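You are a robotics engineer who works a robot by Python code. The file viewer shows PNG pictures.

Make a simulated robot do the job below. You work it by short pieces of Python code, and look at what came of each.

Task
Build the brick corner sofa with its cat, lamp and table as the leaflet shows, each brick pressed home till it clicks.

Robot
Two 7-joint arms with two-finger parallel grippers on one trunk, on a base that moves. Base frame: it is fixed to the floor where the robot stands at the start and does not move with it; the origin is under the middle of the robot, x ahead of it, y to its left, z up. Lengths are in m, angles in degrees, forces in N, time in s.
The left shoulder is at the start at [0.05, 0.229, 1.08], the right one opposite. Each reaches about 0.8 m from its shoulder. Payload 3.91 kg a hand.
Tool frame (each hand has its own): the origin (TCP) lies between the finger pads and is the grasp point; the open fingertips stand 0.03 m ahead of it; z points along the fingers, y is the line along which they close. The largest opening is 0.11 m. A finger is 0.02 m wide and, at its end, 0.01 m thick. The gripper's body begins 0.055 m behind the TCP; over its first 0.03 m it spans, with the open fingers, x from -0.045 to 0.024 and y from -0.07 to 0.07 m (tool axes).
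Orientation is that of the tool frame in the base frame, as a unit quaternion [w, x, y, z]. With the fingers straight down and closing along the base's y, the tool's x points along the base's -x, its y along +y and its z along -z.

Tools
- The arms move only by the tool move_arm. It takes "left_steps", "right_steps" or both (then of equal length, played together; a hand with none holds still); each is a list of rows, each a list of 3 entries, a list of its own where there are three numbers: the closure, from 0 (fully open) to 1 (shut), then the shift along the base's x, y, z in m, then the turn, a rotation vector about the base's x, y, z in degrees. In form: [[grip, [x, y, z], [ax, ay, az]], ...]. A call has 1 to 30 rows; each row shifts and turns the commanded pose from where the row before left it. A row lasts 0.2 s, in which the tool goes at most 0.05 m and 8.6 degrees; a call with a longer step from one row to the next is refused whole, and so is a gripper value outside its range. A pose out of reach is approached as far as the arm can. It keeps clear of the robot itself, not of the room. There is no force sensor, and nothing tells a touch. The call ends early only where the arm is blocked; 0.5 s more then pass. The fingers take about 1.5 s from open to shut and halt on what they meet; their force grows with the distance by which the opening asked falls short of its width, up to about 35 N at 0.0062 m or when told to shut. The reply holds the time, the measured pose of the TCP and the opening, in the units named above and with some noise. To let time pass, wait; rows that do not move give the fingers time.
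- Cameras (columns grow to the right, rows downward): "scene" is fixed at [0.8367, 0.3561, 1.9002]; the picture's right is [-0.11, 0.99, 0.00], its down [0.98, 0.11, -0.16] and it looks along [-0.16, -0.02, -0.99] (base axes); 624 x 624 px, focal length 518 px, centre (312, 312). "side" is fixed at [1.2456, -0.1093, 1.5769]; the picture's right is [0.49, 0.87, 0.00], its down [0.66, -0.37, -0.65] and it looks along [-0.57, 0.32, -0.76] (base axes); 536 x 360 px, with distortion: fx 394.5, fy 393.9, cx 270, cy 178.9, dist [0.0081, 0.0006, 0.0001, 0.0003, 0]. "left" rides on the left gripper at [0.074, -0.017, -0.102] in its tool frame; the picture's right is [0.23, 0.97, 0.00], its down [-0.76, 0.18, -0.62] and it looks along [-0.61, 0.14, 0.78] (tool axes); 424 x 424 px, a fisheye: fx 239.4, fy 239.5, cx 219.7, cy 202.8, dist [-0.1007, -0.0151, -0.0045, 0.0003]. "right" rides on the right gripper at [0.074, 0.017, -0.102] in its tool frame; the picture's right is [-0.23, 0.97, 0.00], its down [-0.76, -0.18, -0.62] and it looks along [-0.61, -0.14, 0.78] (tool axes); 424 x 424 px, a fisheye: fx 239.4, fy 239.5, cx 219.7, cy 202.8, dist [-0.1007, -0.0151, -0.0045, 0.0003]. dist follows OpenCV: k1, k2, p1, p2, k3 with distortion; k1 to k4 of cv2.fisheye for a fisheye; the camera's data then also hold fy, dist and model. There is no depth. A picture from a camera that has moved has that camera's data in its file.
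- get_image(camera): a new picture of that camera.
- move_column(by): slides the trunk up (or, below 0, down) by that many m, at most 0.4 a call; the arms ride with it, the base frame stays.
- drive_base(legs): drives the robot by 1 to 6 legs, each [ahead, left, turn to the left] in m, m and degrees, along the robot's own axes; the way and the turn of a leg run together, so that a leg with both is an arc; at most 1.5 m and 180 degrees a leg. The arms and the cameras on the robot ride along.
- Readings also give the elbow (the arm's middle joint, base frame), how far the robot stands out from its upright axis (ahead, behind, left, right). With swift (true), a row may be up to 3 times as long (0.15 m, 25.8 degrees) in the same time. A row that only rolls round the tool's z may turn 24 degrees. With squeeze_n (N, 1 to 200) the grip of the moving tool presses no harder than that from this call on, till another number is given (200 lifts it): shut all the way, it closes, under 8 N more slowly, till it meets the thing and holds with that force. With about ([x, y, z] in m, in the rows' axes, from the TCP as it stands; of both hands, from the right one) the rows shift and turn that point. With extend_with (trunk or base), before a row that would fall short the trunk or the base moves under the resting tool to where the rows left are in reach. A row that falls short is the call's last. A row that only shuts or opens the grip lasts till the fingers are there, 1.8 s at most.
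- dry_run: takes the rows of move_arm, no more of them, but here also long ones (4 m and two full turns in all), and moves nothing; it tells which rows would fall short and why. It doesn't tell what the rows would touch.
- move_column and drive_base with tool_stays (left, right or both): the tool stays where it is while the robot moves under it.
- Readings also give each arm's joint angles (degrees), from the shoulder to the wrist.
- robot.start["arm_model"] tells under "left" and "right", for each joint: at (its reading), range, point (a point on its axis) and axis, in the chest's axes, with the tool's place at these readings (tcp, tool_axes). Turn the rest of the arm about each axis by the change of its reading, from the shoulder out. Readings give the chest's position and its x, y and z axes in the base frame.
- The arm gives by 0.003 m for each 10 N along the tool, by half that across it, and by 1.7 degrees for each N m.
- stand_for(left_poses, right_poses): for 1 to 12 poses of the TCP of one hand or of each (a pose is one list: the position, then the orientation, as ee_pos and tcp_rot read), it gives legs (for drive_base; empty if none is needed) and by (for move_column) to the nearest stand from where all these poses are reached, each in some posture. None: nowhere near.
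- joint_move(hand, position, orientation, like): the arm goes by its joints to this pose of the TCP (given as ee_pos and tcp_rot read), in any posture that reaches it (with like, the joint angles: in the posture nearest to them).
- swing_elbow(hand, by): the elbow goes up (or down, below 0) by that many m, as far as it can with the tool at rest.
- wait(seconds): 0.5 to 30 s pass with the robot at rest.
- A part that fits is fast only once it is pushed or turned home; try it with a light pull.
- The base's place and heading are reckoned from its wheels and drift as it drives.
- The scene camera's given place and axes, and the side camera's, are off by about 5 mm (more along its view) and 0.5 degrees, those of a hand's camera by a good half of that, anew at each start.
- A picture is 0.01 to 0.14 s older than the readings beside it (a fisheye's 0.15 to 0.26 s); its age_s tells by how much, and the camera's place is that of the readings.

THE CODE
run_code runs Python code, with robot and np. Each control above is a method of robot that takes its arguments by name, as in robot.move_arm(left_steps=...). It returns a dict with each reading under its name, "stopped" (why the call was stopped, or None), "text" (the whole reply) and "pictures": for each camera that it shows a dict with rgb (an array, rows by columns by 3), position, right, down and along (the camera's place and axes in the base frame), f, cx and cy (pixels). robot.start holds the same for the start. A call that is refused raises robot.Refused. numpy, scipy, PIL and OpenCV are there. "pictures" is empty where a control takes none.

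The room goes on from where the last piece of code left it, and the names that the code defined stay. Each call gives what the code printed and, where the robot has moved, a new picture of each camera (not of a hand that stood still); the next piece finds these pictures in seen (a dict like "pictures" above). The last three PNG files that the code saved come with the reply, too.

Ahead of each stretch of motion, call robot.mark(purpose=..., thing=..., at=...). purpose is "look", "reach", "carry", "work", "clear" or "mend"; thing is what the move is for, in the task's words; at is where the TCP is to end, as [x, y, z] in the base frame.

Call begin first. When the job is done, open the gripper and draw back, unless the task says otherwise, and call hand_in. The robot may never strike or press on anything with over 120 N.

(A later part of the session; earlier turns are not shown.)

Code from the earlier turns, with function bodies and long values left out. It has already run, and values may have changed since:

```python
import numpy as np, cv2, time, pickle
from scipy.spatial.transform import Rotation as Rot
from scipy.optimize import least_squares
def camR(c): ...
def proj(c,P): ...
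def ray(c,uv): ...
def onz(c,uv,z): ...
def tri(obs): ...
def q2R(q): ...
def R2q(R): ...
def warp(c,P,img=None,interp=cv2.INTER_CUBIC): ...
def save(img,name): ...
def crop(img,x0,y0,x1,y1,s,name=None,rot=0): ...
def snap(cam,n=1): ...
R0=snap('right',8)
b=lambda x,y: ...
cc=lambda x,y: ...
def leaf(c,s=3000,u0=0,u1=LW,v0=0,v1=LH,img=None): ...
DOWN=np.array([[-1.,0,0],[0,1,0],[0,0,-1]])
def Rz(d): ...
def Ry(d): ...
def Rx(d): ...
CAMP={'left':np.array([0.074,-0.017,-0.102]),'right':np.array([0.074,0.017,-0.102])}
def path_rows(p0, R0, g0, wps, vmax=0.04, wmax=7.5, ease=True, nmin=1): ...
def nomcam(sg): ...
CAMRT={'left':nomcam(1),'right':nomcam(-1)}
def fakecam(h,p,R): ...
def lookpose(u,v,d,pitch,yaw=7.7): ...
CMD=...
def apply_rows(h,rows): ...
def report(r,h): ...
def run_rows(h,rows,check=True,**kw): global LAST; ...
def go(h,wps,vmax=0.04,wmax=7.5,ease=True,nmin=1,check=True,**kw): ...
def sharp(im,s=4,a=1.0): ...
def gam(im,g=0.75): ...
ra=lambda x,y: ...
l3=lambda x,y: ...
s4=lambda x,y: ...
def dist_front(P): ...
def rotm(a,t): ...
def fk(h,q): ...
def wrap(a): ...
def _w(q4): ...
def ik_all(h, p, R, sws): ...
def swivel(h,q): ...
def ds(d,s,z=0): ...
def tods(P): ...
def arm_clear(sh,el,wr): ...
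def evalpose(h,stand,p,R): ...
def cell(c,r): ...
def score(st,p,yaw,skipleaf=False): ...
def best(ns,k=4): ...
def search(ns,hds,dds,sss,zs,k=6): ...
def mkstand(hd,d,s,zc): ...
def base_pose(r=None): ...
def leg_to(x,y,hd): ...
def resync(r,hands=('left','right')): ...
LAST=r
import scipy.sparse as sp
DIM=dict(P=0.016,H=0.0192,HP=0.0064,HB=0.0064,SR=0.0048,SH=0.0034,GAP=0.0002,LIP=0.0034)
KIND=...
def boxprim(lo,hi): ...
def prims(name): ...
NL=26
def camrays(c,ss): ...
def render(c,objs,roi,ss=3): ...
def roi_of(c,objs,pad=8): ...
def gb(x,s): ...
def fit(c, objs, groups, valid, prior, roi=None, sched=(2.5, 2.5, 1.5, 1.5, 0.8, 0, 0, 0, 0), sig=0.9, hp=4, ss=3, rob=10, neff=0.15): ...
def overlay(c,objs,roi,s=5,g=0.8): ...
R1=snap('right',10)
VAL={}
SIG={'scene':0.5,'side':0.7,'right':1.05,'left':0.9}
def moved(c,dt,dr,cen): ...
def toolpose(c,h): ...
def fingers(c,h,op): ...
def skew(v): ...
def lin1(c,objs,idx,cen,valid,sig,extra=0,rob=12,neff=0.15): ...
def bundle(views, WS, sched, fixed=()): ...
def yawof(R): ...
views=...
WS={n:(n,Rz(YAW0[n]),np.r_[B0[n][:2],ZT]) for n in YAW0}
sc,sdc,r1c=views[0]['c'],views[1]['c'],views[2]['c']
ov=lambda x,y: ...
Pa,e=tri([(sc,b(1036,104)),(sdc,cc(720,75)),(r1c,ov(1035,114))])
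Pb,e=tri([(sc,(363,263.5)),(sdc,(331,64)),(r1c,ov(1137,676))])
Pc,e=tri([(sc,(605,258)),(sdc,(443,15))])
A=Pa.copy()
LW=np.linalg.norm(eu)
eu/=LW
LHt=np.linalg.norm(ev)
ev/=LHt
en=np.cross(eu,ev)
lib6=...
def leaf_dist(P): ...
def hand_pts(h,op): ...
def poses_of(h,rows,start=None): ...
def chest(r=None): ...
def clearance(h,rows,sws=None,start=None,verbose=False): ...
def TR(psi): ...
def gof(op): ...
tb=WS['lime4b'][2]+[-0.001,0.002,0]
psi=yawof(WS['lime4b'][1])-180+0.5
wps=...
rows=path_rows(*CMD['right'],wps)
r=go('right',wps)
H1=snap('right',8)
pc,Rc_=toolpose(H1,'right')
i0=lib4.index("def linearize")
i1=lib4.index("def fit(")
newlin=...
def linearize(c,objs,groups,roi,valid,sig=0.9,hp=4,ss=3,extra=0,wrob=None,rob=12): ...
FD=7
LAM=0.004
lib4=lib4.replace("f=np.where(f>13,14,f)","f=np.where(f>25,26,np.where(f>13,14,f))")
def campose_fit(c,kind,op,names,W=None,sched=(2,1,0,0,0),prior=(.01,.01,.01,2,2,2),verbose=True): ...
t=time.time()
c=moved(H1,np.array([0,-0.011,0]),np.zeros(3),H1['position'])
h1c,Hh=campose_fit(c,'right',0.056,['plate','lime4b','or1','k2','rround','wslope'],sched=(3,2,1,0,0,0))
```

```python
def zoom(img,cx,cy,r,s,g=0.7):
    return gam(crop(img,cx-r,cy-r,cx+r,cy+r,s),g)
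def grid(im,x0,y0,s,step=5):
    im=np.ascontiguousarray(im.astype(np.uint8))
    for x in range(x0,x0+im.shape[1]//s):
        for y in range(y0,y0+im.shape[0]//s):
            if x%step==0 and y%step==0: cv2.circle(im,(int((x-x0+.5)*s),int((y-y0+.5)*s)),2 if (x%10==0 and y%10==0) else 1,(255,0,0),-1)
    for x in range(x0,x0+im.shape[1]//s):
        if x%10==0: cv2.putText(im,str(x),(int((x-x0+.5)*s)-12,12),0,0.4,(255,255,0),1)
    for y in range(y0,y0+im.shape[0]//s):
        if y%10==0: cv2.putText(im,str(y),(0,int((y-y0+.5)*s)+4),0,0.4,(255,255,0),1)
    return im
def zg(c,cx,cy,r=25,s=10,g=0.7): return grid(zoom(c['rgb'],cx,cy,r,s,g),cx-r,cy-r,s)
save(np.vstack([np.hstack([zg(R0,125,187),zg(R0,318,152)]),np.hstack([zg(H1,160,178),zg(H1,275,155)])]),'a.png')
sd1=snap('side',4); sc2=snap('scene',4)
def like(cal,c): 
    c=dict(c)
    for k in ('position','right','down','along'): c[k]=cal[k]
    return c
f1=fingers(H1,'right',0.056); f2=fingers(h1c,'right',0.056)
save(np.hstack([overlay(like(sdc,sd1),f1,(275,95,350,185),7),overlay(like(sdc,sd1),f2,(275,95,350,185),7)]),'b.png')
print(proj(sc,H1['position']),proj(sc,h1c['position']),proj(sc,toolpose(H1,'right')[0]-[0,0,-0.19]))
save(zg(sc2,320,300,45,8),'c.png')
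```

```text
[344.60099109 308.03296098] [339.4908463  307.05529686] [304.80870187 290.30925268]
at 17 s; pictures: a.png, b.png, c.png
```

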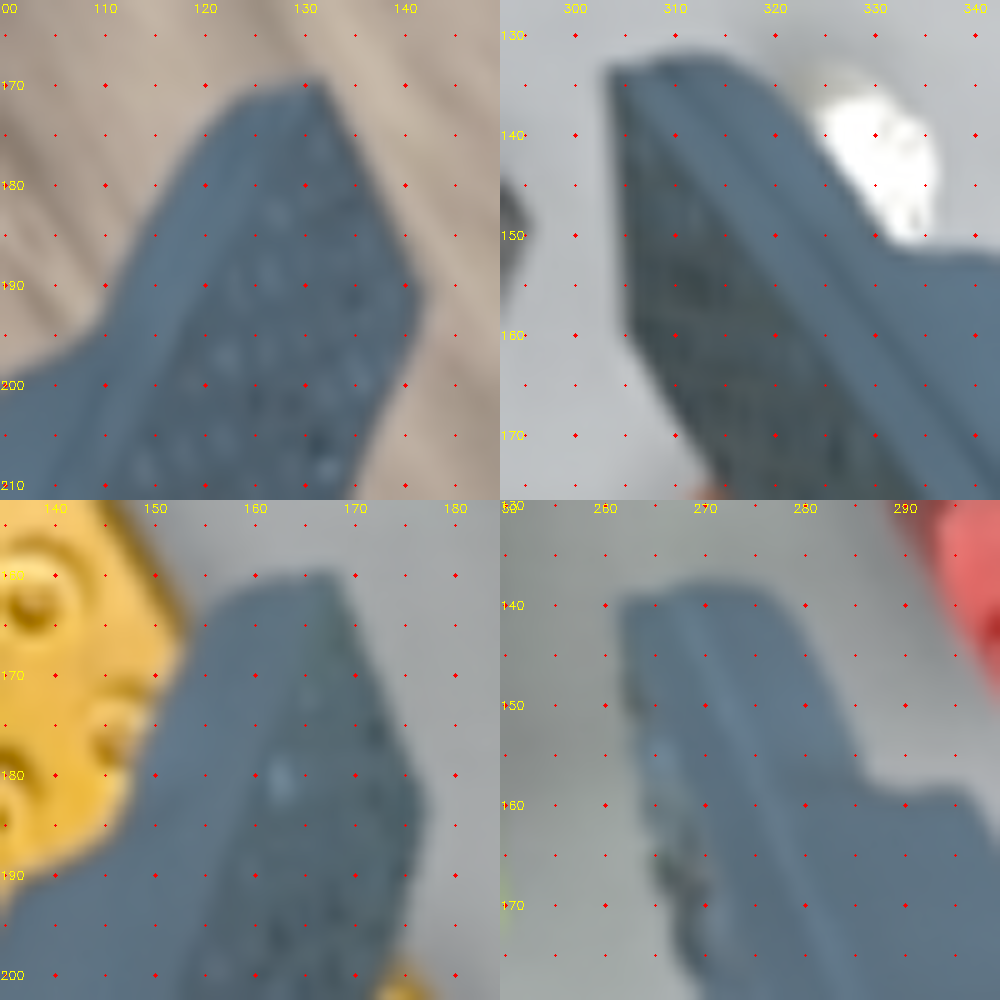

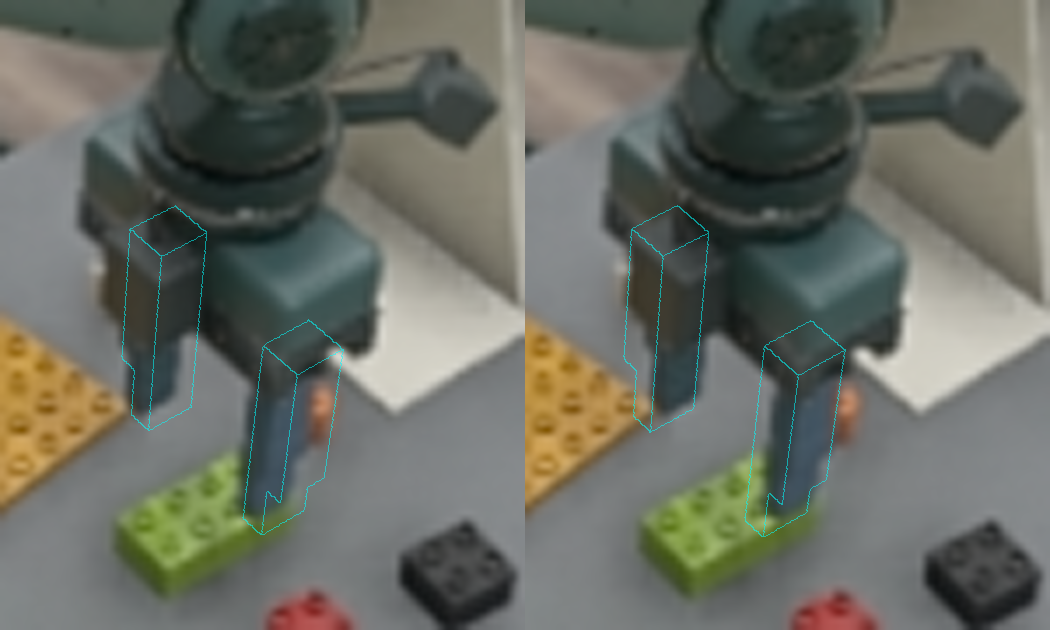

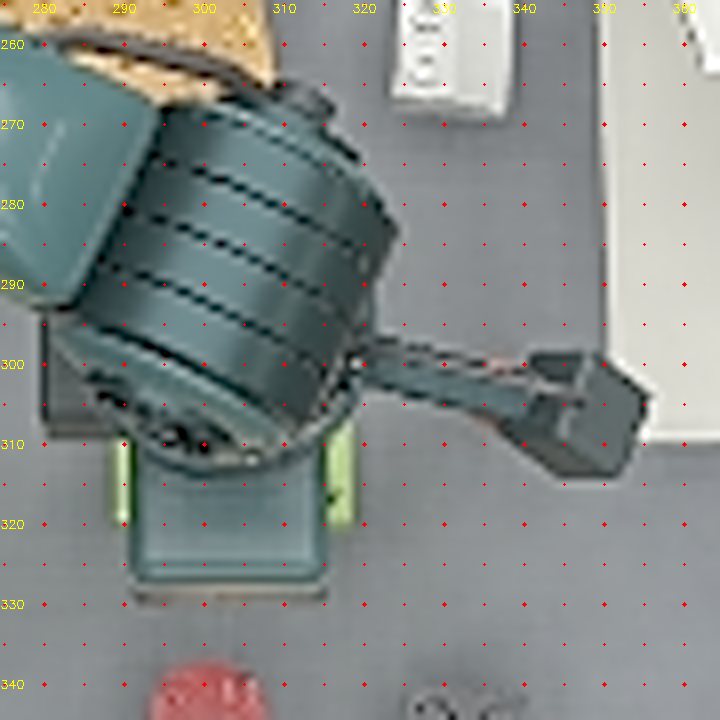

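```python
TIP=[(0.1102,-1,1,(131.8,168.5)),(0.1102,-1,-1,(142.2,191)),(0.1102,1,1,(302.7,132.8)),(0.1102,1,-1,(305.3,160.3)),(0.0561,-1,1,(168,159.3)),(0.0561,-1,-1,(177.3,183)),(0.0561,1,1,(261,138.8))]
def toolcam(h,X):
    c=dict(R1); M=CAMRT[h]@Rot.from_rotvec(X[3:6]).as_matrix().T; c['right'],c['down'],c['along']=M; c['position']=CAMP[h]+X[:3]; return c
def tipres(X,w,e):
    c=toolcam('right',X); return np.concatenate([proj(c,[sx*w/2,sy*(op/2+e),0.03])-uv for op,sy,sx,uv in TIP])
def f(x): return np.r_[tipres(x[:6],x[6],x[7])/0.4,x[:3]/0.004,x[3:6]/np.radians(0.3),x[7]/0.002]
s=least_squares(f,np.r_[np.zeros(6),0.016,0],x_scale=1e-3); print(np.round(s.x*[1e3,1e3,1e3,57.3,57.3,57.3,1e3,1e3],2),np.round(tipres(s.x[:6],*s.x[6:]),2))
print(np.round(np.sqrt(np.diag(np.linalg.inv(s.jac.T@s.jac)))*[1e3,1e3,1e3,57.3,57.3,57.3,1e3,1e3],2))
ct=toolcam('right',s.x); Rt=camR(h1c).T@camR(ct); pt=h1c['position']-Rt@ct['position']
print('tool in layout',pt,Rot.from_matrix(Rt@DOWN.T).as_euler('zyx',degrees=True),'brick in tool',np.round(Rt.T@(WS['lime4b'][2]-pt)*1000,1))
print('reported',toolpose(H1,'right')[0], LAST['robot x, y, heading'])
print(onz(sc,(303.3,327),0.838+0.115),onz(sc,(303.3,329.7),0.838+0.085))
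```

```text
[-4.50e+00  1.21e+00  1.10e+00  1.30e-01 -1.00e-02 -5.00e-02  1.94e+01
  1.44e+00] [-0.1  -0.01  0.17  0.16  0.32  0.18 -0.44 -0.55 -0.14 -0.56  0.07  0.38
  0.08  0.39]
[0.85 0.76 1.06 0.24 0.29 0.16 0.27 0.34]
tool in layout [0.66032318 0.32027407 0.84285031] [-8.31402402e+01 -4.68338492e-02 -9.49905688e-02] brick in tool [ 1.9  3.2 77.8]
reported [0.66202146 0.32626417 0.8373075 ] [0.1406, 0.3061, 19.5]
[0.71585487 0.32890965 0.953     ] [0.71722209 0.32874225 0.923     ]
at 17 s; pictures: none, as the robot has not moved
```

```python
XC={'right':s.x[:6].copy()}
def cost_of(c,n,sig=None,kind='right',op=0.059,pose=None):
    ob=pose or WS[n]; roi=roi_of(c,[WS[n]],10); objs=[ob]+fingers(c,kind,op)
    res,J,V,syn,I=linearize(c,objs,[([0],ob[2])],roi,VAL[kind],sig or SIG[kind],4,3,0)
    m=V>0; Jm=J[m].reshape(-1,6)[:,[0,1,2,5]].astype(float); rm=res[m].ravel(); dx=np.linalg.lstsq(Jm,rm,rcond=None)[0]
    return ((rm-Jm@dx)**2).sum()/1e3
t=time.time()
for sg in (0.7,0.85,1.0,1.15): print('sig',sg,[round(cost_of(h1c,n,sg),1) for n in ('lime4b','k2','rround','plate')])
for key,vals in (('SH',(.003,.0036,.0042,.0048)),('SR',(.0044,.0047,.005,.0053)),('SI',(.0024,.0027,.003,.0033)),('SD',(.001,.002,.0034,.0046)),('HB',(.0032,.0048,.0064,.008)),('GAP',(0,.0002,.0005))):
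    d0=DIM[key]
    for v in vals:
        DIM[key]=v; print(key,v,[round(cost_of(h1c,n,0.9),1) for n in (('lime4b','k2','rround','plate') if key!='HB' else ('plate',))],end=' ; ')
    DIM[key]=d0; print()
print(time.time()-t)
```

```text
sig 0.7 [np.float64(1039.6), np.float64(436.7), np.float64(407.9), np.float64(1803.2)]
sig 0.85 [np.float64(1011.3), np.float64(447.0), np.float64(378.5), np.float64(1787.1)]
sig 1.0 [np.float64(1026.0), np.float64(476.4), np.float64(370.9), np.float64(1899.4)]
sig 1.15 [np.float64(1075.8), np.float64(518.9), np.float64(380.2), np.float64(2124.6)]
SH 0.003 [np.float64(1044.0), np.float64(460.8), np.float64(409.1), np.float64(1925.2)] ; SH 0.0036 [np.float64(1000.5), np.float64(450.0), np.float64(364.3), np.float64(1798.1)] ; SH 0.0042 [np.float64(991.3), np.float64(451.3), np.float64(351.5), np.float64(1773.3)] ; SH 0.0048 [np.float64(1019.6), np.float64(489.3), np.float64(373.9), np.float64(1946.3)] ; 
SR 0.0044 [np.float64(1042.0), np.float64(506.4), np.float64(451.3), np.float64(1980.3)] ; SR 0.0047 [np.float64(1004.1), np.float64(456.8), np.float64(386.6), np.float64(1810.0)] ; SR 0.005 [np.float64(1036.4), np.float64(465.8), np.float64(375.3), np.float64(1834.3)] ; SR 0.0053 [np.float64(1152.4), np.float64(522.1), np.float64(432.9), np.float64(2044.4)] ; 
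SI 0.0024 [np.float64(1171.2), np.float64(559.4), np.float64(478.0), np.float64(2174.1)] ; SI 0.0027 [np.float64(1037.9), np.float64(494.3), np.float64(410.2), np.float64(1940.8)] ; SI 0.003 [np.float64(1011.9), np.float64(454.9), np.float64(373.8), np.float64(1811.0)] ; SI 0.0033 [np.float64(1110.9), np.float64(459.1), np.float64(384.0), np.float64(1802.3)] ; 
SD 0.001 [np.float64(1014.0), np.float64(478.1), np.float64(365.4), np.float64(1857.2)] ; SD 0.002 [np.float64(998.0), np.float64(455.1), np.float64(361.4), np.float64(1722.9)] ; SD 0.0034 [np.float64(1011.9), np.float64(454.9), np.float64(373.8), np.float64(1811.0)] ; SD 0.0046 [np.float64(1033.2), np.float64(472.1), np.float64(393.1), np.float64(2143.2)] ; 
HB 0.0032 [np.float64(4842.3)] ; HB 0.0048 [np.float64(3064.0)] ; HB 0.0064 [np.float64(1811.0)] ; HB 0.008 [np.float64(2407.9)] ; 
GAP 0 [np.float64(1067.3), np.float64(462.4), np.float64(397.3), np.float64(1791.3)] ; GAP 0.0002 [np.float64(1011.9), np.float64(454.9), np.float64(373.8), np.float64(1811.0)] ; GAP 0.0005 [np.float64(1015.9), np.float64(478.4), np.float64(361.3), np.float64(1891.0)] ; 
9.950422286987305
at 17 s; pictures: none, as the robot has not moved
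```

```python
DIM.update(SH=0.004,SD=0.002,GAP=0.0003); SIG['right']=0.88
views.append(dict(c=h1c,kind='right',op=.059,names=['plate','lime4b','or1','k2','rround','wslope'],prior=[.01,.01,.01,1,1,1]))
views[3]['names']=['plate','tile','k1','lime4a','lime4b']
for v in views: v['prior']=[.003,.003,.003,.3,.3,.3]
views[-1]['prior']=[.001,.001,.003,.3,.3,.1]
t=time.time(); bundle(views,WS,(0.8,0,0,0)); print(time.time()-t)
for n in WS: print(n,np.round(WS[n][2][:2],4),round(yawof(WS[n][1]),1),end=' | ')
sc,sdc=views[0]['c'],views[1]['c']
lib7=r'''
def mount(h):
    X=XC[h]; return CAMP[h]+X[:3], CAMRT[h]@Rot.from_rotvec(X[3:6]).as_matrix().T
def cam_from_tool(c,h,p,R):
    mp,M=mount(h); c=dict(c); c['right'],c['down'],c['along']=M@R.T; c['position']=p+R@mp; return c
def tool_from_cam(c,h):
    mp,M=mount(h); R=camR(c).T@M; return c['position']-R@mp,R
def fingers(c,h,op):
    p,R=tool_from_cam(c,h) if h in XC else toolpose(c,h); o=op/2+0.0012
    return [('finger+',R,p+R[:,1]*o),('finger-',R,p-R[:,1]*o)]
GC=np.array([0.58,0.24,0.0])
def to_lay(p,R): Rg=Rz(G[3]); return GC+Rg@(p-GC)+G[:3],Rg@R
def to_rob(p,R): Rg=Rz(-G[3]); return GC+Rg@(p-GC-G[:3]),Rg@R
def local_pose(n):
    c,r,z,yaw=PLAN[n]; return Rz(yaw),np.array([(5-c)*0.016,(r-4)*0.016,0.0064+z])
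def model_pose(n,pl=None):
    _,R,t=pl or WS['plate']; Rl,tl=local_pose(n); return (n,R@Rl,t+R@tl)
def structure(): return [WS['plate']]+[model_pose(n) for n in PLACED]
def overlap(a,b): return a[0]<b[2] and b[0]<a[2] and a[1]<b[3] and b[1]<a[3]
def visible(c,h,n,fg):
    t=WS[n][2]+[0,0,0.012]; d=t-c['position']; r=np.linalg.norm(d)
    if r>0.36 or d@c['along']/r<0.45 or -d[2]/r<0.45: return False
    u,v=proj(c,t)
    if not(0<=u<423 and 0<=v<423 and VAL[h][int(v),int(u)]): return False
    a=(c['position']-A)@en; b_=(t-A)@en
    if a*b_<0 and leaf_dist(c['position']+d*a/(a-b_))<0.03: return False
    return True
def observe(h='right',target=None,n=6,sched=(2,1,0,0,0),sp_=(0.001,0.5),sc_=0.003,sh=None,loose=None,c=None,op=None,quiet=False,nmax=5,st=0.002):
    global G,OBS
    raw=c if c is not None else snap(h,n); op=op if op is not None else LAST[h+'_opening']
    pr_,Rr=toolpose(raw,h); c=cam_from_tool(raw,h,*to_lay(pr_,Rr)); fg=fingers(c,h,op); held=HELD.get(h)
    if loose is None:
        loose=[k for k in WS if k!='plate' and k!=target and visible(c,h,k,fg)]; loose.sort(key=lambda k:np.linalg.norm(WS[k][2]-c['position'])); loose=loose[:nmax]
    loose=list(loose)+([target] if target else [])
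    rad=np.radians; pr=[sc_]*3+[rad(0.35)]*2+[rad(max(0.4,sc_*150))]+[sp_[0],sp_[0],rad(sp_[1])]
    sh=sh or (0.001,0.0007,0.0007,0.5,0.7,0.5); pr+=list(sh[:3])+list(rad(sh[3:]))
    for k in loose: pr+=[st,st,rad(3)] if k==target else [0.0006,0.0006,rad(1.5)]
    pr=np.array(pr); N=len(pr); x=np.zeros(N)
    for e in sched:
        Hh=np.diag(1/pr**2); g=-x/pr**2; fg=fingers(c,h,op); pt,Rt=tool_from_cam(c,h); S_=structure()
        ho=[(held[0],Rt@held[1],pt+Rt@held[2])] if held else []
        others=[WS[k] for k in WS if k!='plate' and np.linalg.norm(WS[k][2]-c['position'])<0.45 and (WS[k][2]-c['position'])@c['along']>0.02]; rois={o[0]:roi_of(c,[o],2) for o in others+S_+ho}
        def Mstat(cen,k0):
            M=np.zeros((6,N)); M[0,k0]=M[1,k0+1]=M[5,k0+2]=1; M[:3,:3]=-np.eye(3); M[:3,3:6]=skew(cen-c['position']); M[3:,3:6]=-np.eye(3); return M
        def add(objs,groups,Ms,roi):
            if roi[2]-roi[0]<14 or roi[3]-roi[1]<14 or VAL[h][roi[1]:roi[3],roi[0]:roi[2]].sum()<100: return
            try: res,J,V,syn,I=linearize(c,objs,groups,roi,VAL[h],SIG[h],4,3,e)
            except ValueError: return
            m=V>0
            if m.sum()<80: return
            w=np.sqrt(1/(1+(res**2).mean(-1)/144))[m]; Jm=(J[m]*w[:,None,None]).reshape(-1,J.shape[-1]).astype(float); rm=(res[m]*w[:,None]).ravel().astype(float)
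            s2=max((rm**2).mean(),1 if e else 4)/0.15*3*(1+2*e*e); M=np.vstack(Ms)
            if np.isfinite(s2) and np.isfinite(Jm).all(): Hh[:]+=M.T@(Jm.T@Jm/s2)@M; g[:]+=M.T@(Jm.T@rm/s2)
        pv=np.linalg.norm(S_[0][2]-c['position'])<0.42 and (S_[0][2]-c['position'])@c['along']>0.03
        Mh=np.zeros((6,N)); Mh[:3,9:12]=Rt; Mh[3:,12:15]=Rt
        if pv:
            roi=roi_of(c,S_+ho,12); roi=(roi[0],roi[1],roi[2],min(roi[3],270)); objs=S_+ho+[o for o in others if overlap(rois[o[0]],roi)]+fg
            groups=[(list(range(len(S_))),S_[0][2])]+([([len(S_)],ho[0][2])] if ho else [])
            add(objs,groups,[Mstat(S_[0][2],6)]+([Mh] if ho else []),roi)
        elif ho:
            roi=roi_of(c,ho,12); add(ho+[o for o in others if overlap(rois[o[0]],roi)]+fg,[([0],ho[0][2])],[Mh],roi)
        for i,k in enumerate(loose):
            roi=roi_of(c,[WS[k]],10+int(2*e)); objs=[WS[k]]+[o for o in others+(S_ if pv else [])+ho if o[0]!=k and overlap(rois[o[0]],roi)]+fg
            add(objs,[([0],WS[k][2])],[Mstat(WS[k][2],15+3*i)],roi)
        dx=np.linalg.solve(Hh,g); x+=dx; c=moved(c,dx[:3],dx[3:6],c['position'])
        for k,k0 in [('plate',6)]+[(k,15+3*i) for i,k in enumerate(loose)]: WS[k]=(k,Rz(np.degrees(dx[k0+2]))@WS[k][1],WS[k][2]+[dx[k0],dx[k0+1],0])
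        if held: held=(held[0],Rot.from_rotvec(dx[12:15]).as_matrix()@held[1],held[2]+dx[9:12]); HELD[h]=held
    sd=np.sqrt(np.diag(np.linalg.inv(Hh))); u=np.array([1e3]*3+[57.3]*3+[1e3,1e3,57.3]+[1e3]*3+[57.3]*3+[1e3,1e3,57.3]*len(loose)); X=np.round(x*u,2); SD=np.round(sd*u,2)
    pt,Rt=tool_from_cam(c,h); gy=Rot.from_matrix(Rt@Rr.T).as_rotvec(degrees=True); Gn=G.copy(); Gn[3]=0.7*G[3]+0.3*gy[2]; Gn[:3]=pt-(GC+Rz(Gn[3])@(pr_-GC)); G=Gn
    OBS[h]=dict(c=c,raw=raw,p=pt,R=Rt,op=op,cmd=[np.copy(a) for a in CMD[h]],pr=pr_,Rr=Rr,ee=LAST.get(h+'_ee_pos')); HIST.append(OBS[h])
    if not quiet:
        print('cam',X[:6],'sd',SD[:6],'conv',np.round(np.abs(dx*u)[:15].max(),2),'| plate moved',X[6:9],'sd',SD[6:9],'| loose',{k:list(map(float,X[15+3*i:18+3*i])) for i,k in enumerate(loose)})
        print('G',np.round(G*[1e3,1e3,1e3,1],2),'gy',np.round(gy,2),'tool',np.round(pt,4),'rep-cmd',np.round((pr_-CMD[h][0])*1e3,1))
        if held: print('held moved',X[9:15],'sd',SD[9:15],'now',np.round(held[2]*1e3,2),np.round(Rot.from_matrix(held[1]@DOWN.T).as_euler('zyx',degrees=True),2))
    return OBS[h]
def scene_objs(h):
    o=OBS[h]; held=HELD.get(h); c=o['c']
    return structure()+[WS[k] for k in WS if k!='plate' and (WS[k][2]-c['position'])@c['along']>0.02]+([(held[0],o['R']@held[1],o['p']+o['R']@held[2])] if held else [])
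def show(h='right',roi=(110,50,350,250),s=4,name='a.png'):
    o=OBS[h]; save(overlay(o['c'],scene_objs(h)+fingers(o['c'],h,o['op']),roi,s),name)
def cmd_for(h,p,R):
    # command pose that brings the tool, as last observed, to the layout pose p,R
    o=OBS[h]; Rg=Rz(-G[3]); return o['cmd'][0]+Rg@(np.array(p)-o['p']),Rg@R@o['R'].T@Rg.T@o['cmd'][1]
'''
open('lib7.py','w').write(lib7); exec(lib7)
H_=0.0192
# col,row of centre, height of underside above the plate, yaw in the plate's frame
PLAN={'lime4b':(4,3,0,0),'lime4a':(8,3,0,0),'lime2':(3,5,0,0),'k1':(1,5,0,0),'k2':(1,1,0,0),'k3':(4,1,0,0),'k4':(8,1,0,0),
'g4a':(4,1,H_,0),'g4b':(8,1,H_,0),'g6':(1,3,H_,90),'pslope':(3,5,H_,180),'wslope':(5,3,H_,90),'gslope':(9,3,H_,90),
'gplate':(2,1,2*H_,0),'or4':(7,1,2*H_,0),'or1':(5.5,1.5,3*H_,0),'or2':(8,1,3*H_,0),'wround':(1,1,2*H_+.0064,0),'rround':(1,1,3*H_+.0064,0),'kround':(7,7,0,0),'tile':(7,7,H_,0)}
PLACED=[]; HELD={}; OBS={}; HIST=[]; G=np.array([-0.0017,-0.006,0.0055,-0.3])
t=time.time(); o=observe(target='lime4b',c=H1); print(time.time()-t, 'brick in tool',np.round(o['R'].T@(WS['lime4b'][2]-o['p'])*1e3,2),yawof(WS['lime4b'][1]),yawof(o['R']))
show()
```

```text
0.8 [1.43 2.06 2.11]; 0 [0.82 0.97 1.25]; 0 [0.2  0.31 1.07]; 0 [0.07 0.11 0.79]; 
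scene [-0.27 -1.99 -0.85  0.11 -0.   -0.03] sd [1.68 1.65 0.72 0.08 0.08 0.08]
side [-1.46  0.86 -0.11 -0.02 -0.05 -0.01] sd [1.12 1.23 0.72 0.04 0.04 0.08]
right [-0.11 -0.34 -0.37  0.04 -0.01  0.01] sd [0.93 0.97 0.38 0.05 0.06 0.08]
right [ 0.12 -0.77 -2.04  0.15 -0.12  0.12] sd [1.13 1.07 0.68 0.07 0.1  0.09]
left [-0.55 -1.89 -0.17  0.16 -0.06  0.12] sd [0.9  1.01 0.45 0.06 0.07 0.08]
right [ 0.26  0.44 -0.04 -0.11  0.08 -0.03] sd [0.81 0.8  0.11 0.04 0.03 0.07]
13.193531274795532
plate [0.5525 0.239 ] 105.9 | lime4a [ 0.6321 -0.0241] 63.7 | lime4b [0.6633 0.3227] 96.3 | or4 [0.6304 0.0688] 51.2 | gplate [0.7361 0.0795] 105.1 | g6 [ 0.8552 -0.0185] 33.8 | g4a [0.8401 0.2369] 84.4 | g4b [0.9276 0.2176] 127.8 | lime2 [0.721  0.2108] 9.4 | k1 [ 0.5364 -0.0082] 64.0 | k2 [0.7336 0.3919] 1.6 | k3 [0.7133 0.5007] 85.5 | k4 [0.6906 0.6026] 40.6 | or2 [ 0.7595 -0.0561] 24.7 | tile [ 0.5577 -0.0721] -3.2 | pslope [0.7867 0.1491] -91.6 | wslope [0.5403 0.3704] 93.4 | gslope [0.9486 0.0427] -7.9 | or1 [0.6354 0.3911] -0.8 | wround [0.5294 0.0786] 0.9 | rround [0.7336 0.3234] 1.5 | kround [0.934 0.12 ] -25.1 | cam [-0.62  1.42 -0.31 -0.39 -0.07  0.11] sd [0.32 0.32 0.15 0.05 0.04 0.15] conv 0.07 | plate moved [-0.13  0.03 -0.1 ] sd [0.43 0.39 0.16] | loose {'or1': [0.06, -0.01, 0.08], 'k2': [0.02, -0.0, -0.09], 'rround': [0.02, -0.02, -0.14], 'wslope': [-0.03, -0.03, 0.38], 'lime4b': [0.01, 0.01, -0.08]}
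G [-2.   -5.33  5.66 -0.27] gy [-0.39 -0.07 -0.19] tool [0.6604 0.3205 0.843 ] rep-cmd [-0.3  1.8 -0.7]
2.6255524158477783 brick in tool [ 2.1   3.27 77.95] 96.20260775757382 96.8028241390529
at 17 s; pictures: a.png
```

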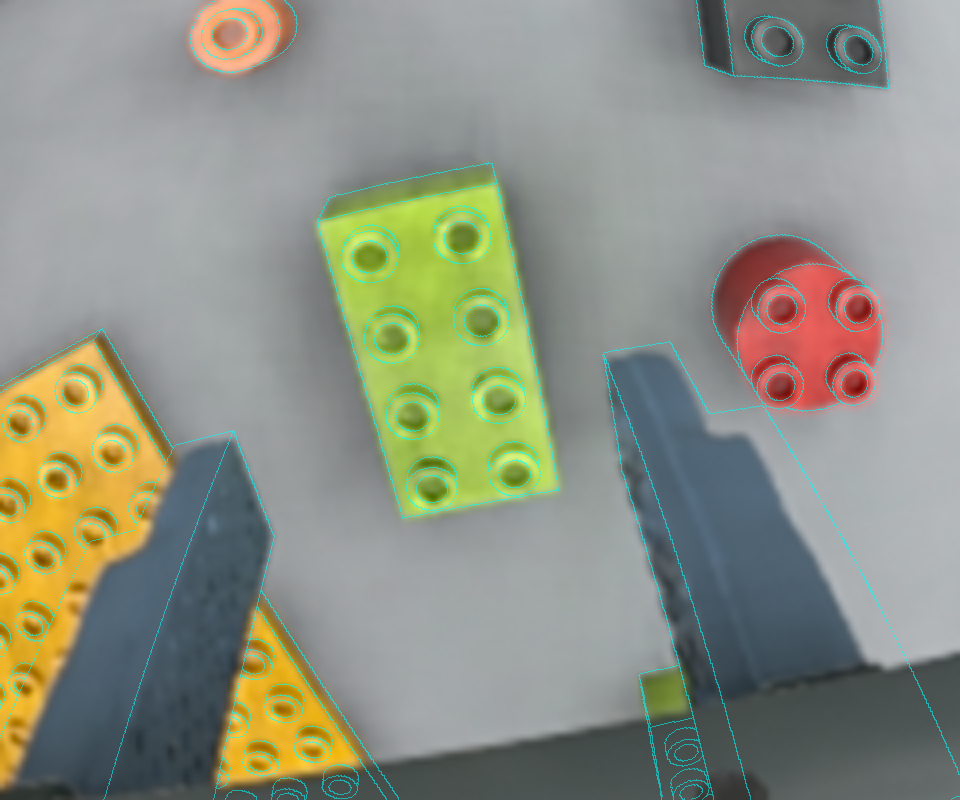

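```python
lib8=r'''
def psi_of(R): return wrap(yawof(R)+180)
def near(a,ref,period=180): return ref+((a-ref+period/2)%period-period/2)
def level_cmd(h,p,psi):
    o=OBS[h]; pc,Rc=cmd_for(h,p,TR(psi)); return pc,TR(psi_of(Rc))
def fl(v): return [float(x) for x in v]
def grasp(h,n,psi_rel=0,period=180,tip=0.008,xoff=0.0,width=0.0316,thing=None,yaw=None):
    o=OBS[h]; _,Rb,tb=WS[n]; psi=near(yawof(Rb)+psi_rel,psi_of(o['R']),period) if yaw is None else yaw
    Rt=TR(psi); p=tb+[0,0,0.03+tip]+Rt[:,0]*xoff; pc,Rc=level_cmd(h,p,psi); g0=CMD[h][2]
    robot.mark(purpose='reach',thing=thing or n,at=fl(pc))
    mid=pc+[0,0,0.45*(CMD[h][0][2]-pc[2])]
    rows=path_rows(*CMD[h],[(mid,Rc,g0),(pc,Rc,g0)],vmax=0.018,nmin=3)+[[gof(max(width-0.012,0)),[0,0,0],[0,0,0]]]
    r=run_rows(h,rows)
    Rl=Rt.T@Rb; tl=Rt.T@(tb-p)
    if KIND[n][0]!='round':
        a=yawof(Rl@DOWN.T); Rl=Rz(near(0,a,90)-a)@Rl
    tl[1]=0; HELD[h]=(n,Rl,tl); START[n]=WS.pop(n); PICK[n]=(pc,p); return r
START={}; PICK={}
'''
open('lib8.py','w').write(lib8); exec(lib8)
r=grasp('right','lime4b',thing='lime 2x4 brick')
o=observe(); show()
```

```text
t 18.6 right pos [0.665  0.3273 0.797 ] err mm [-0.2  0.7 -1. ] rot err [ 0.24  0.09 -0.16] open 0.0304 J [67.7, 28.2, -98.5, 73.6, -104.4, 66.5, -27.1] stopped None
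cam [-0.75  1.51 -1.79  0.15 -0.03 -0.24] sd [0.32 0.32 0.11 0.06 0.04 0.15] conv 0.25 | plate moved [-0.1  -0.12  0.01] sd [0.43 0.39 0.16] | loose {'or1': [-0.09, 0.02, 0.4], 'k2': [0.22, 0.02, -0.04], 'rround': [0.13, 0.03, 0.22], 'wslope': [-0.19, -0.08, 0.12]}
G [-3.1  -3.4   3.67 -0.34] gy [ 0.15 -0.03 -0.51] tool [0.6633 0.3237 0.8023] rep-cmd [0.6 1.  0.6]
held moved [-1.67  0.17 -0.74 -0.16 -0.87 -0.38] sd [0.15 0.11 0.18 0.24 0.17 0.08] now [-1.67  0.17 37.26] [ 1.7962e+02 -8.7000e-01 -1.7000e-01]
at 19 s; pictures: scene, right, side, a.png
```

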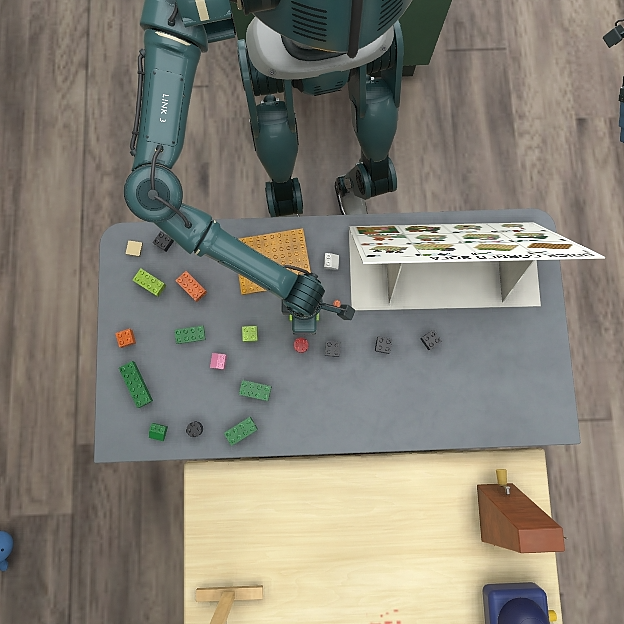

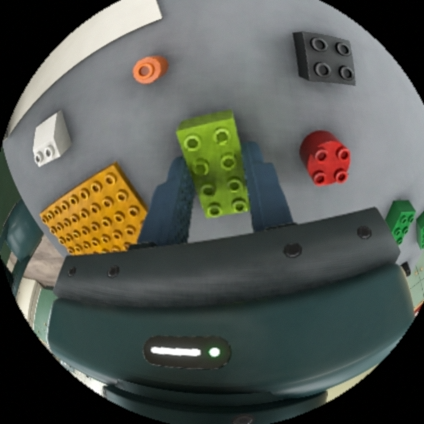

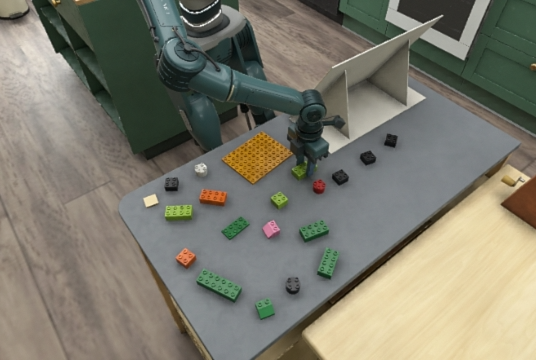

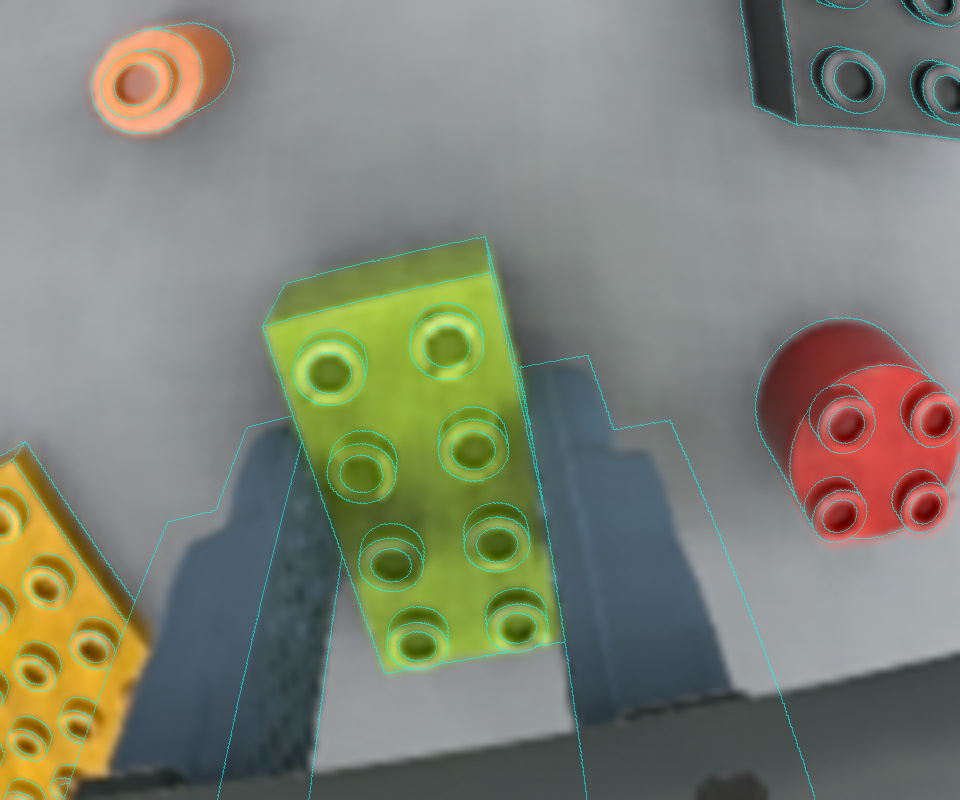

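```python
lib9=r'''
def sym(n): return 360 if KIND[n][0]=='slope' else (90 if KIND[n][1]==KIND[n][2] else 180)
def place_tool(h,psi_ref,dz=0):
    n,Rl,tl=HELD[h]; _,Rb,tb=model_pose(n); psi=near(yawof(Rb)-yawof(TR(0)@Rl),psi_ref,sym(n))
    return tb+[0,0,dz]-TR(psi)@tl,psi
def misalign(h,pr=True):
    o=OBS[h]; n,Rl,tl=HELD[h]; _,Rb,tb=model_pose(n); Rw=o['R']@Rl; tw=o['p']+o['R']@tl
    d=tw-tb; a=near(yawof(Rw)-yawof(Rb),0,sym(n)); tilt=np.degrees(Rw[:2,2])
    if pr: print('MISALIGN',n,'xyz mm',np.round(d*1e3,2),'(tool axes',np.round((o['R'].T@d)[:2]*1e3,2),') yaw',round(a,2),'tilt',np.round(tilt,2))
    return d,a
def safe(h,rows,hmin=0.012,amin=0.012,sws=None):
    hc,ac=clearance(h,rows,sws)
    print('clear hand',round(hc*1e3),'arm',np.round(ac*1e3).astype(int),'rows',len(rows))
    if hc<hmin or ac[len(ac)//2]<amin: raise RuntimeError('clearance')
def top_of_model():
    return max([0.0104]+[0.0064+PLAN[k][2]+DIM[KIND[k][3]]+0.004 for k in PLACED])
def carry(h,psi_ref,thing,lift=0.036,over=None,hover=0.008,via=(),run=True,hmin=0.012,sws=None):
    n=HELD[h][0]; p,psi=place_tool(h,psi_ref,hover); pc,Rc=level_cmd(h,p,psi); p0,R0,g=CMD[h]
    zb=0.0064+PLAN[n][2]+hover; over=max(top_of_model()+0.012,zb+0.016) if over is None else over
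    up=pc+[0,0,over-zb]; wps=[(p0+[0,0,lift],R0,g,0.025)]+[(np.array(v[0]),TR(v[1]),g) for v in via]+[(up,Rc,g),(pc,Rc,g,0.012)]
    rows=path_rows(p0,R0,g,wps); safe(h,rows,hmin,sws=sws); print('psi',round(psi_of(R0)),'->',round(psi))
    if not run: return rows
    robot.mark(purpose='carry',thing=thing,at=fl(pc-[0,0,hover])); return run_long(h,rows)
def run_long(h,rows):
    for i in range(0,len(rows),30):
        r=run_rows(h,rows[i:i+30])
        if r['stopped']: raise RuntimeError(r['stopped'])
    return r
def track(h):
    o=OBS[h]; print('vis-cmd',np.round((o['p']-o['cmd'][0])*1e3,2),np.round(Rot.from_matrix(o['R']@o['cmd'][1].T).as_rotvec(degrees=True),2),'swivel',round(swivel(h,LAST[h+'_joint angles'])))
'''
open('lib9.py','w').write(lib9); exec(lib9)
for o in HIST: print('vis-cmd',np.round((o['p']-o['cmd'][0])*1e3,2),np.round(Rot.from_matrix(o['R']@o['cmd'][1].T).as_rotvec(degrees=True),2))
r=carry('right',-74,'lime 2x4 brick')
o=observe(); track('right'); misalign('right'); show(roi=(60,20,380,260))
```

```text
vis-cmd [-1.9  -3.89  4.97] [-0.23  0.04 -0.44]
vis-cmd [-1.94 -2.93  4.26] [ 0.3   0.06 -0.61]
clear hand 37 arm [74 74 74] rows 8
psi -83 -> -75
t 20.6 right pos [0.5639 0.263  0.8116] err mm [-1.2  0.5 -0.8] rot err [-0.05  0.32 -0.16] open 0.0304 J [67.9, 44.6, -104.2, 105.1, -114.5, 66.7, -18.4] stopped None
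cam [ 1.19  0.56 -0.12  0.01  0.01 -0.12] sd [0.44 0.45 0.08 0.04 0.05 0.18] conv 0.06 | plate moved [0.06 0.12 0.1 ] sd [0.49 0.45 0.18] | loose {'wslope': [0.33, -0.21, -1.16], 'rround': [-0.4, 0.14, -0.01]}
G [-2.09 -2.83  3.54 -0.37] gy [ 0.01  0.01 -0.46] tool [0.5623 0.2601 0.8173] rep-cmd [-0.9  0.4  1.4]
held moved [-0.41 -0.09  0.18  0.   -0.66 -0.1 ] sd [0.18 0.11 0.2  0.24 0.2  0.08] now [-2.08  0.08 37.44] [ 1.7951e+02 -1.5400e+00 -1.7000e-01]
vis-cmd [-2.81 -2.37  4.9 ] [-0.05  0.26 -0.69] swivel 96
MISALIGN lime4b xyz mm [-0.66 -0.63  8.46] (tool axes [-0.43 -0.85] ) yaw -0.07 tilt [-0.31  1.48]
at 21 s; pictures: scene, right, side, a.png
```

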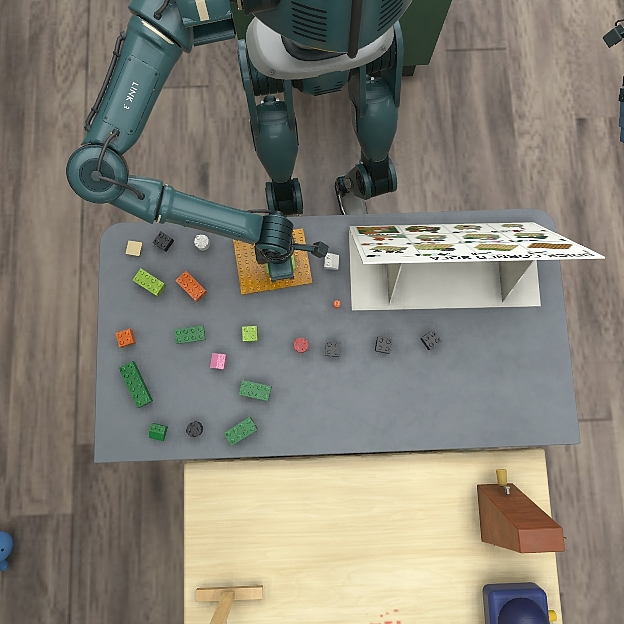

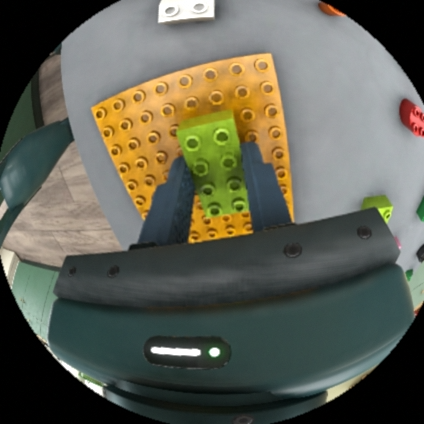

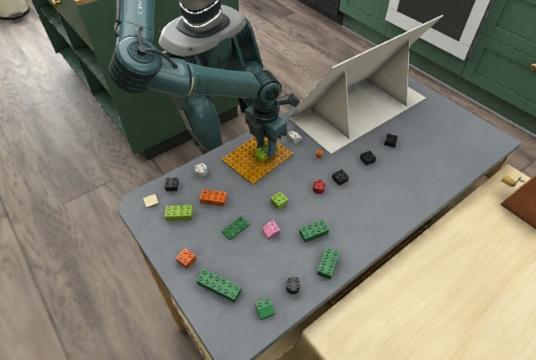

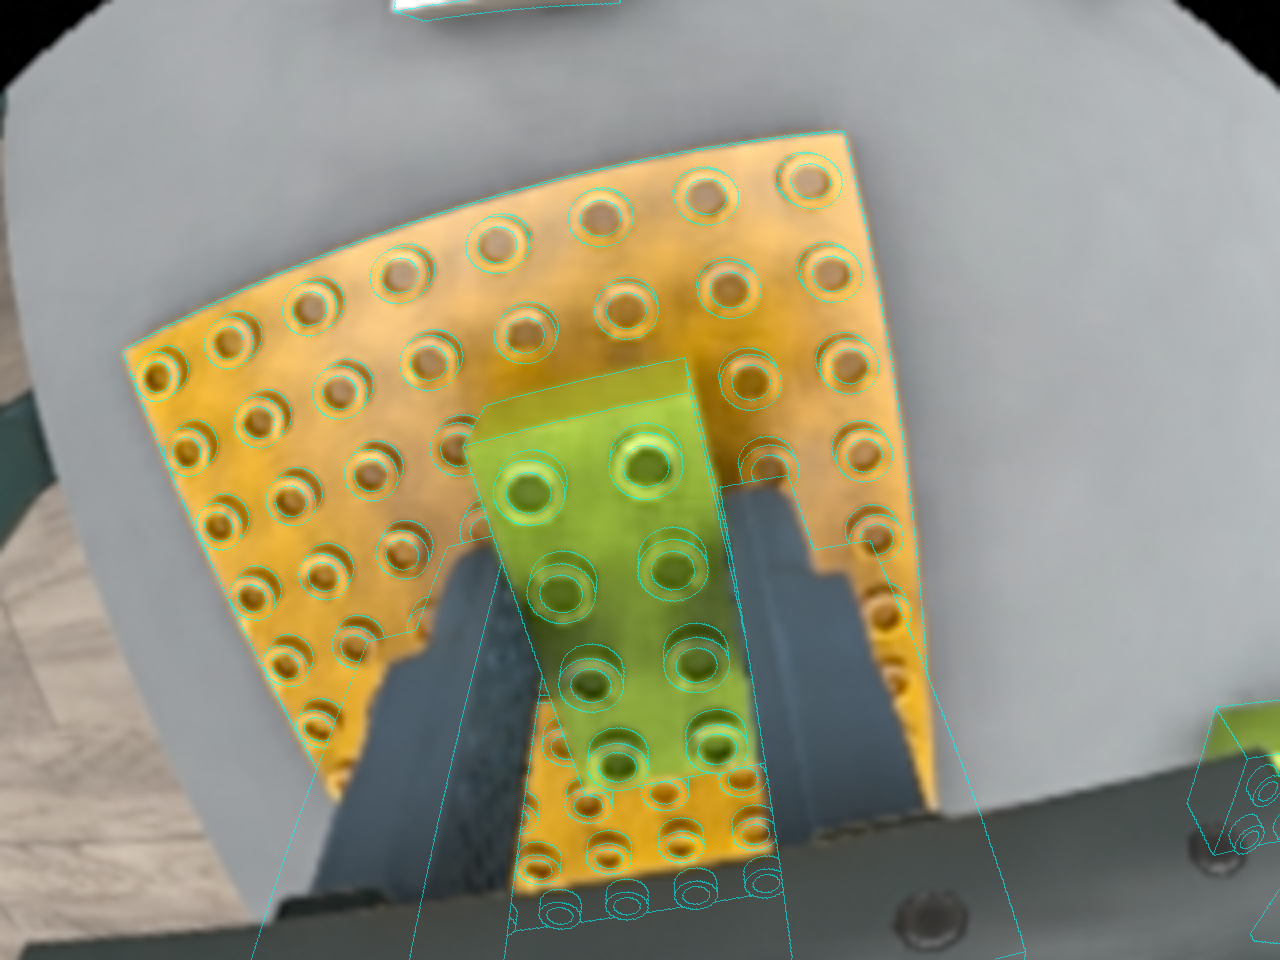

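```python
lib10=r'''
def fix_held(h,c=None,op=None,quiet=False):
    # the gripped brick still rests on the table: fit it there and take its pose relative to the tool
    n,Rl,tl=HELD.pop(h); o=OBS[h]; Rt=TR(psi_of(PICKR[n])); WS[n]=(n,Rz(yawof(Rt@Rl)),START[n][2].copy())
    o=observe(h,target=n,c=c,op=op,quiet=quiet); _,Rb,tb=WS.pop(n); HELD[h]=(n,o['R'].T@Rb,o['R'].T@(tb-o['p']))
    print('HELD',n,np.round(HELD[h][2]*1e3,2),np.round(Rot.from_matrix(HELD[h][1]@DOWN.T).as_euler('zyx',degrees=True),2),'brick moved',np.round((tb-START[n][2])[:2]*1e3,2))
PICKR={}
SHT=(0.0005,0.0004,0.0001,0.05,0.05,0.3)
'''
open('lib10.py','w').write(lib10); exec(lib10)
lib8=lib8.replace("PICK[n]=(pc,p); return r","PICK[n]=(pc,p); PICKR[n]=Rt; return r").replace("START={}; PICK={}\n",""); exec(lib8)
PICKR['lime4b']=TR(-83.8); rawg,rawh=HIST[-2]['raw'],HIST[-1]['raw']; nH=len(HIST)
fix_held('right',c=rawg,op=0.0304)
o=observe(c=rawh,sh=SHT,sched=(1,0,0,0)); del HIST[nH:]; track('right'); misalign('right')
save(np.hstack([zg(rawg,215,165,60,5),zg(rawh,215,165,60,5)]),'a.png')
```

```text
cam [-0.8  -1.    0.3   0.27  0.04 -0.12] sd [0.31 0.31 0.1  0.05 0.03 0.15] conv 0.02 | plate moved [ 0.04 -0.22 -0.05] sd [0.43 0.39 0.16] | loose {'or1': [-0.01, 0.02, 0.22], 'k2': [-0.05, 0.07, -0.01], 'rround': [0.47, -0.15, 0.1], 'wslope': [-0.41, 0.19, 1.07], 'lime4b': [0.21, -0.15, -0.3]}
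G [-3.17 -3.27  3.51 -0.41] gy [ 0.27  0.05 -0.49] tool [0.6633 0.3237 0.8021] rep-cmd [100.8  65.1 -13.8]
HELD lime4b [-1.45  0.16 37.12] [ 1.7967e+02 -4.3000e-01 -9.0000e-02] brick moved [ 0.21 -0.15]
cam [ 1.07  0.39  0.08  0.01  0.   -0.04] sd [0.44 0.45 0.08 0.04 0.05 0.18] conv 0.14 | plate moved [-0.06  0.16  0.06] sd [0.49 0.45 0.18] | loose {'wslope': [0.4, -0.21, -1.0], 'rround': [-0.42, 0.14, -0.01]}
G [-2.15 -2.87  3.57 -0.42] gy [ 0.01  0.   -0.45] tool [0.5622 0.2601 0.8173] rep-cmd [-0.9  0.4  1.4]
held moved [ 0.   -0.03 -0.09 -0.   -0.05  0.05] sd [0.06 0.04 0.08 0.05 0.05 0.07] now [-1.45  0.13 37.03] [ 1.7972e+02 -4.8000e-01 -9.0000e-02]
vis-cmd [-2.85 -2.4   4.94] [-0.05  0.25 -0.68] swivel 96
MISALIGN lime4b xyz mm [-0.79  0.02  8.9 ] (tool axes [ 0.24 -0.8 ] ) yaw -0.28 tilt [0.04 0.48]
at 21 s; pictures: a.png
```

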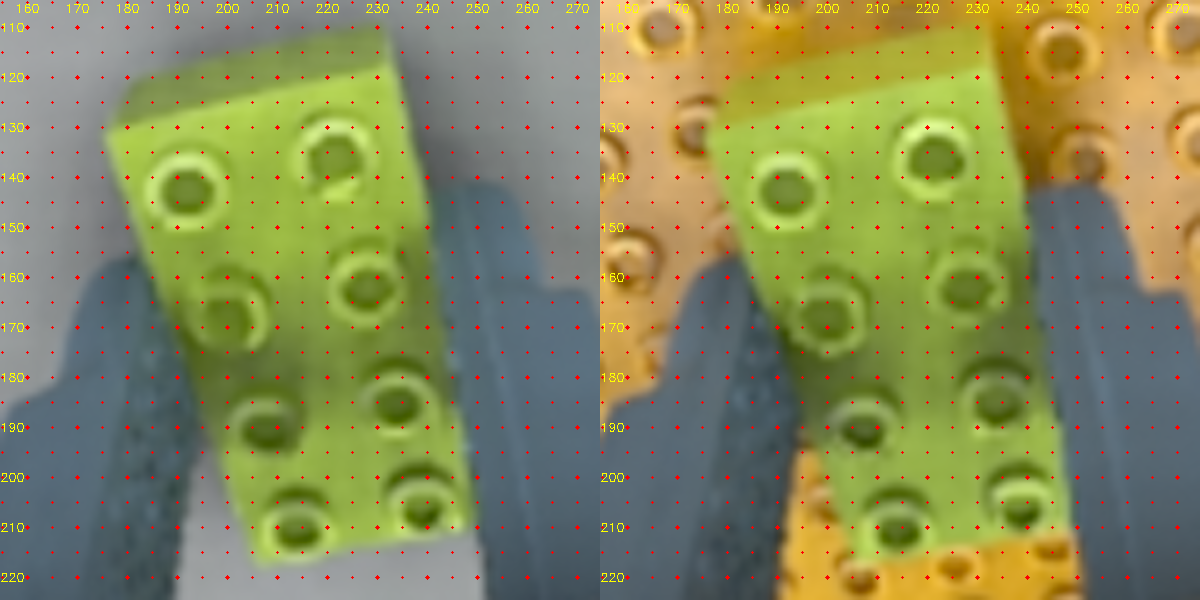

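```python
def lower(h,z,thing,corr=True,gain=1.0,tiltgain=0.5,run=True,step=0.003,bias=(0,0)):
    o=OBS[h]; n,Rl,tl=HELD[h]; d,a=misalign(h,False); d=d-np.r_[o['R'][:2,:2]@np.array(bias),0]; p0,R0,g=o['cmd']; Rg=Rz(-G[3]); Rw=o['R']@Rl
    rv=np.cross(Rw[:,2],[0,0,1])*tiltgain+[0,0,-np.radians(a)] if corr else np.zeros(3); dR=Rot.from_rotvec(rv).as_matrix()
    arm=o['R']@tl; lat=(-d*[1,1,0]*gain-(dR@arm-arm)*[1,1,0]) if corr else np.zeros(3)
    R1_=dR@R0; p1_=p0+Rg@lat; zmid=max(min(d[2],0.0058),z)
    wps=[(p1_+[0,0,zmid-d[2]],R1_,g,step),(p1_+[0,0,z-d[2]],R1_,g,step)]
    rows=path_rows(*CMD[h],wps[:1],ease=False)+(path_rows(wps[0][0],R1_,g,wps[1:],ease=False) if zmid>z else [])
    SEAT[h]=p1_+[0,0,-d[2]]
    if not run: return rows
    robot.mark(purpose='work',thing=thing,at=fl(SEAT[h])); return run_rows(h,rows)
SEAT={}
r=lower('right',0.001,'lime 2x4 brick',bias=(-0.00017,0))
print(r['text'][-420:])
o=observe(sh=SHT,sched=(1,0,0,0)); track('right'); misalign('right'); show(roi=(60,20,380,260),s=3)
```

```text
t 21.7 right pos [0.5648 0.2614 0.8082] err mm [-1.1 -0.8  3.7] rot err [ 0.06  0.22 -0.02] open 0.0304 J [67.5, 44.7, -104.2, 104.5, -114.6, 65.9, -19.4] stopped None
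t angles: [67.5, 44.7, -104.2, 104.5, -114.6, 65.9, -19.4]
right_elbow: [0.531, -0.0103, 1.1271]
right joints allow a turn about the tool's z of: [200.0, -160.0]
trunk travel left (down, up): [-0.44, 0.063]
robot x, y, heading: [0.1406, 0.3061, 19.5]
stands out: [0.442, 0.295, 0.575, 0.5]
chest position: [0.1377, 0.3101, 1.2229]
chest axes: [[0.9414, 0.3372, 0.001], [-0.3372, 0.9414, -0.0002], [-0.001, -0.0001, 1.0]]
cam [ 1.04 -0.47  0.18  0.03  0.1  -0.13] sd [0.43 0.44 0.08 0.04 0.05 0.18] conv 0.18 | plate moved [0.13 0.08 0.06] sd [0.49 0.45 0.18] | loose {'wslope': [0.07, -0.04, 0.24], 'rround': [-0.16, 0.03, 0.08]}
G [-1.47 -3.29  3.71 -0.46] gy [ 0.03  0.1  -0.55] tool [0.5633 0.2587 0.8127] rep-cmd [-1.3 -0.3  4.4]
held moved [ 0.04  0.01 -0.04  0.01 -0.02 -0.04] sd [0.06 0.04 0.08 0.05 0.05 0.07] now [-1.4   0.14 36.99] [ 1.7968e+02 -5.0000e-01 -8.0000e-02]
vis-cmd [-2.58 -3.44  8.15] [ 0.13  0.32 -0.51] swivel 96
MISALIGN lime4b xyz mm [ 0.17 -1.12  4.25] (tool axes [-1.09 -0.16] ) yaw 0.15 tilt [0.09 0.09]
at 22 s; pictures: scene, right, side, a.png
```

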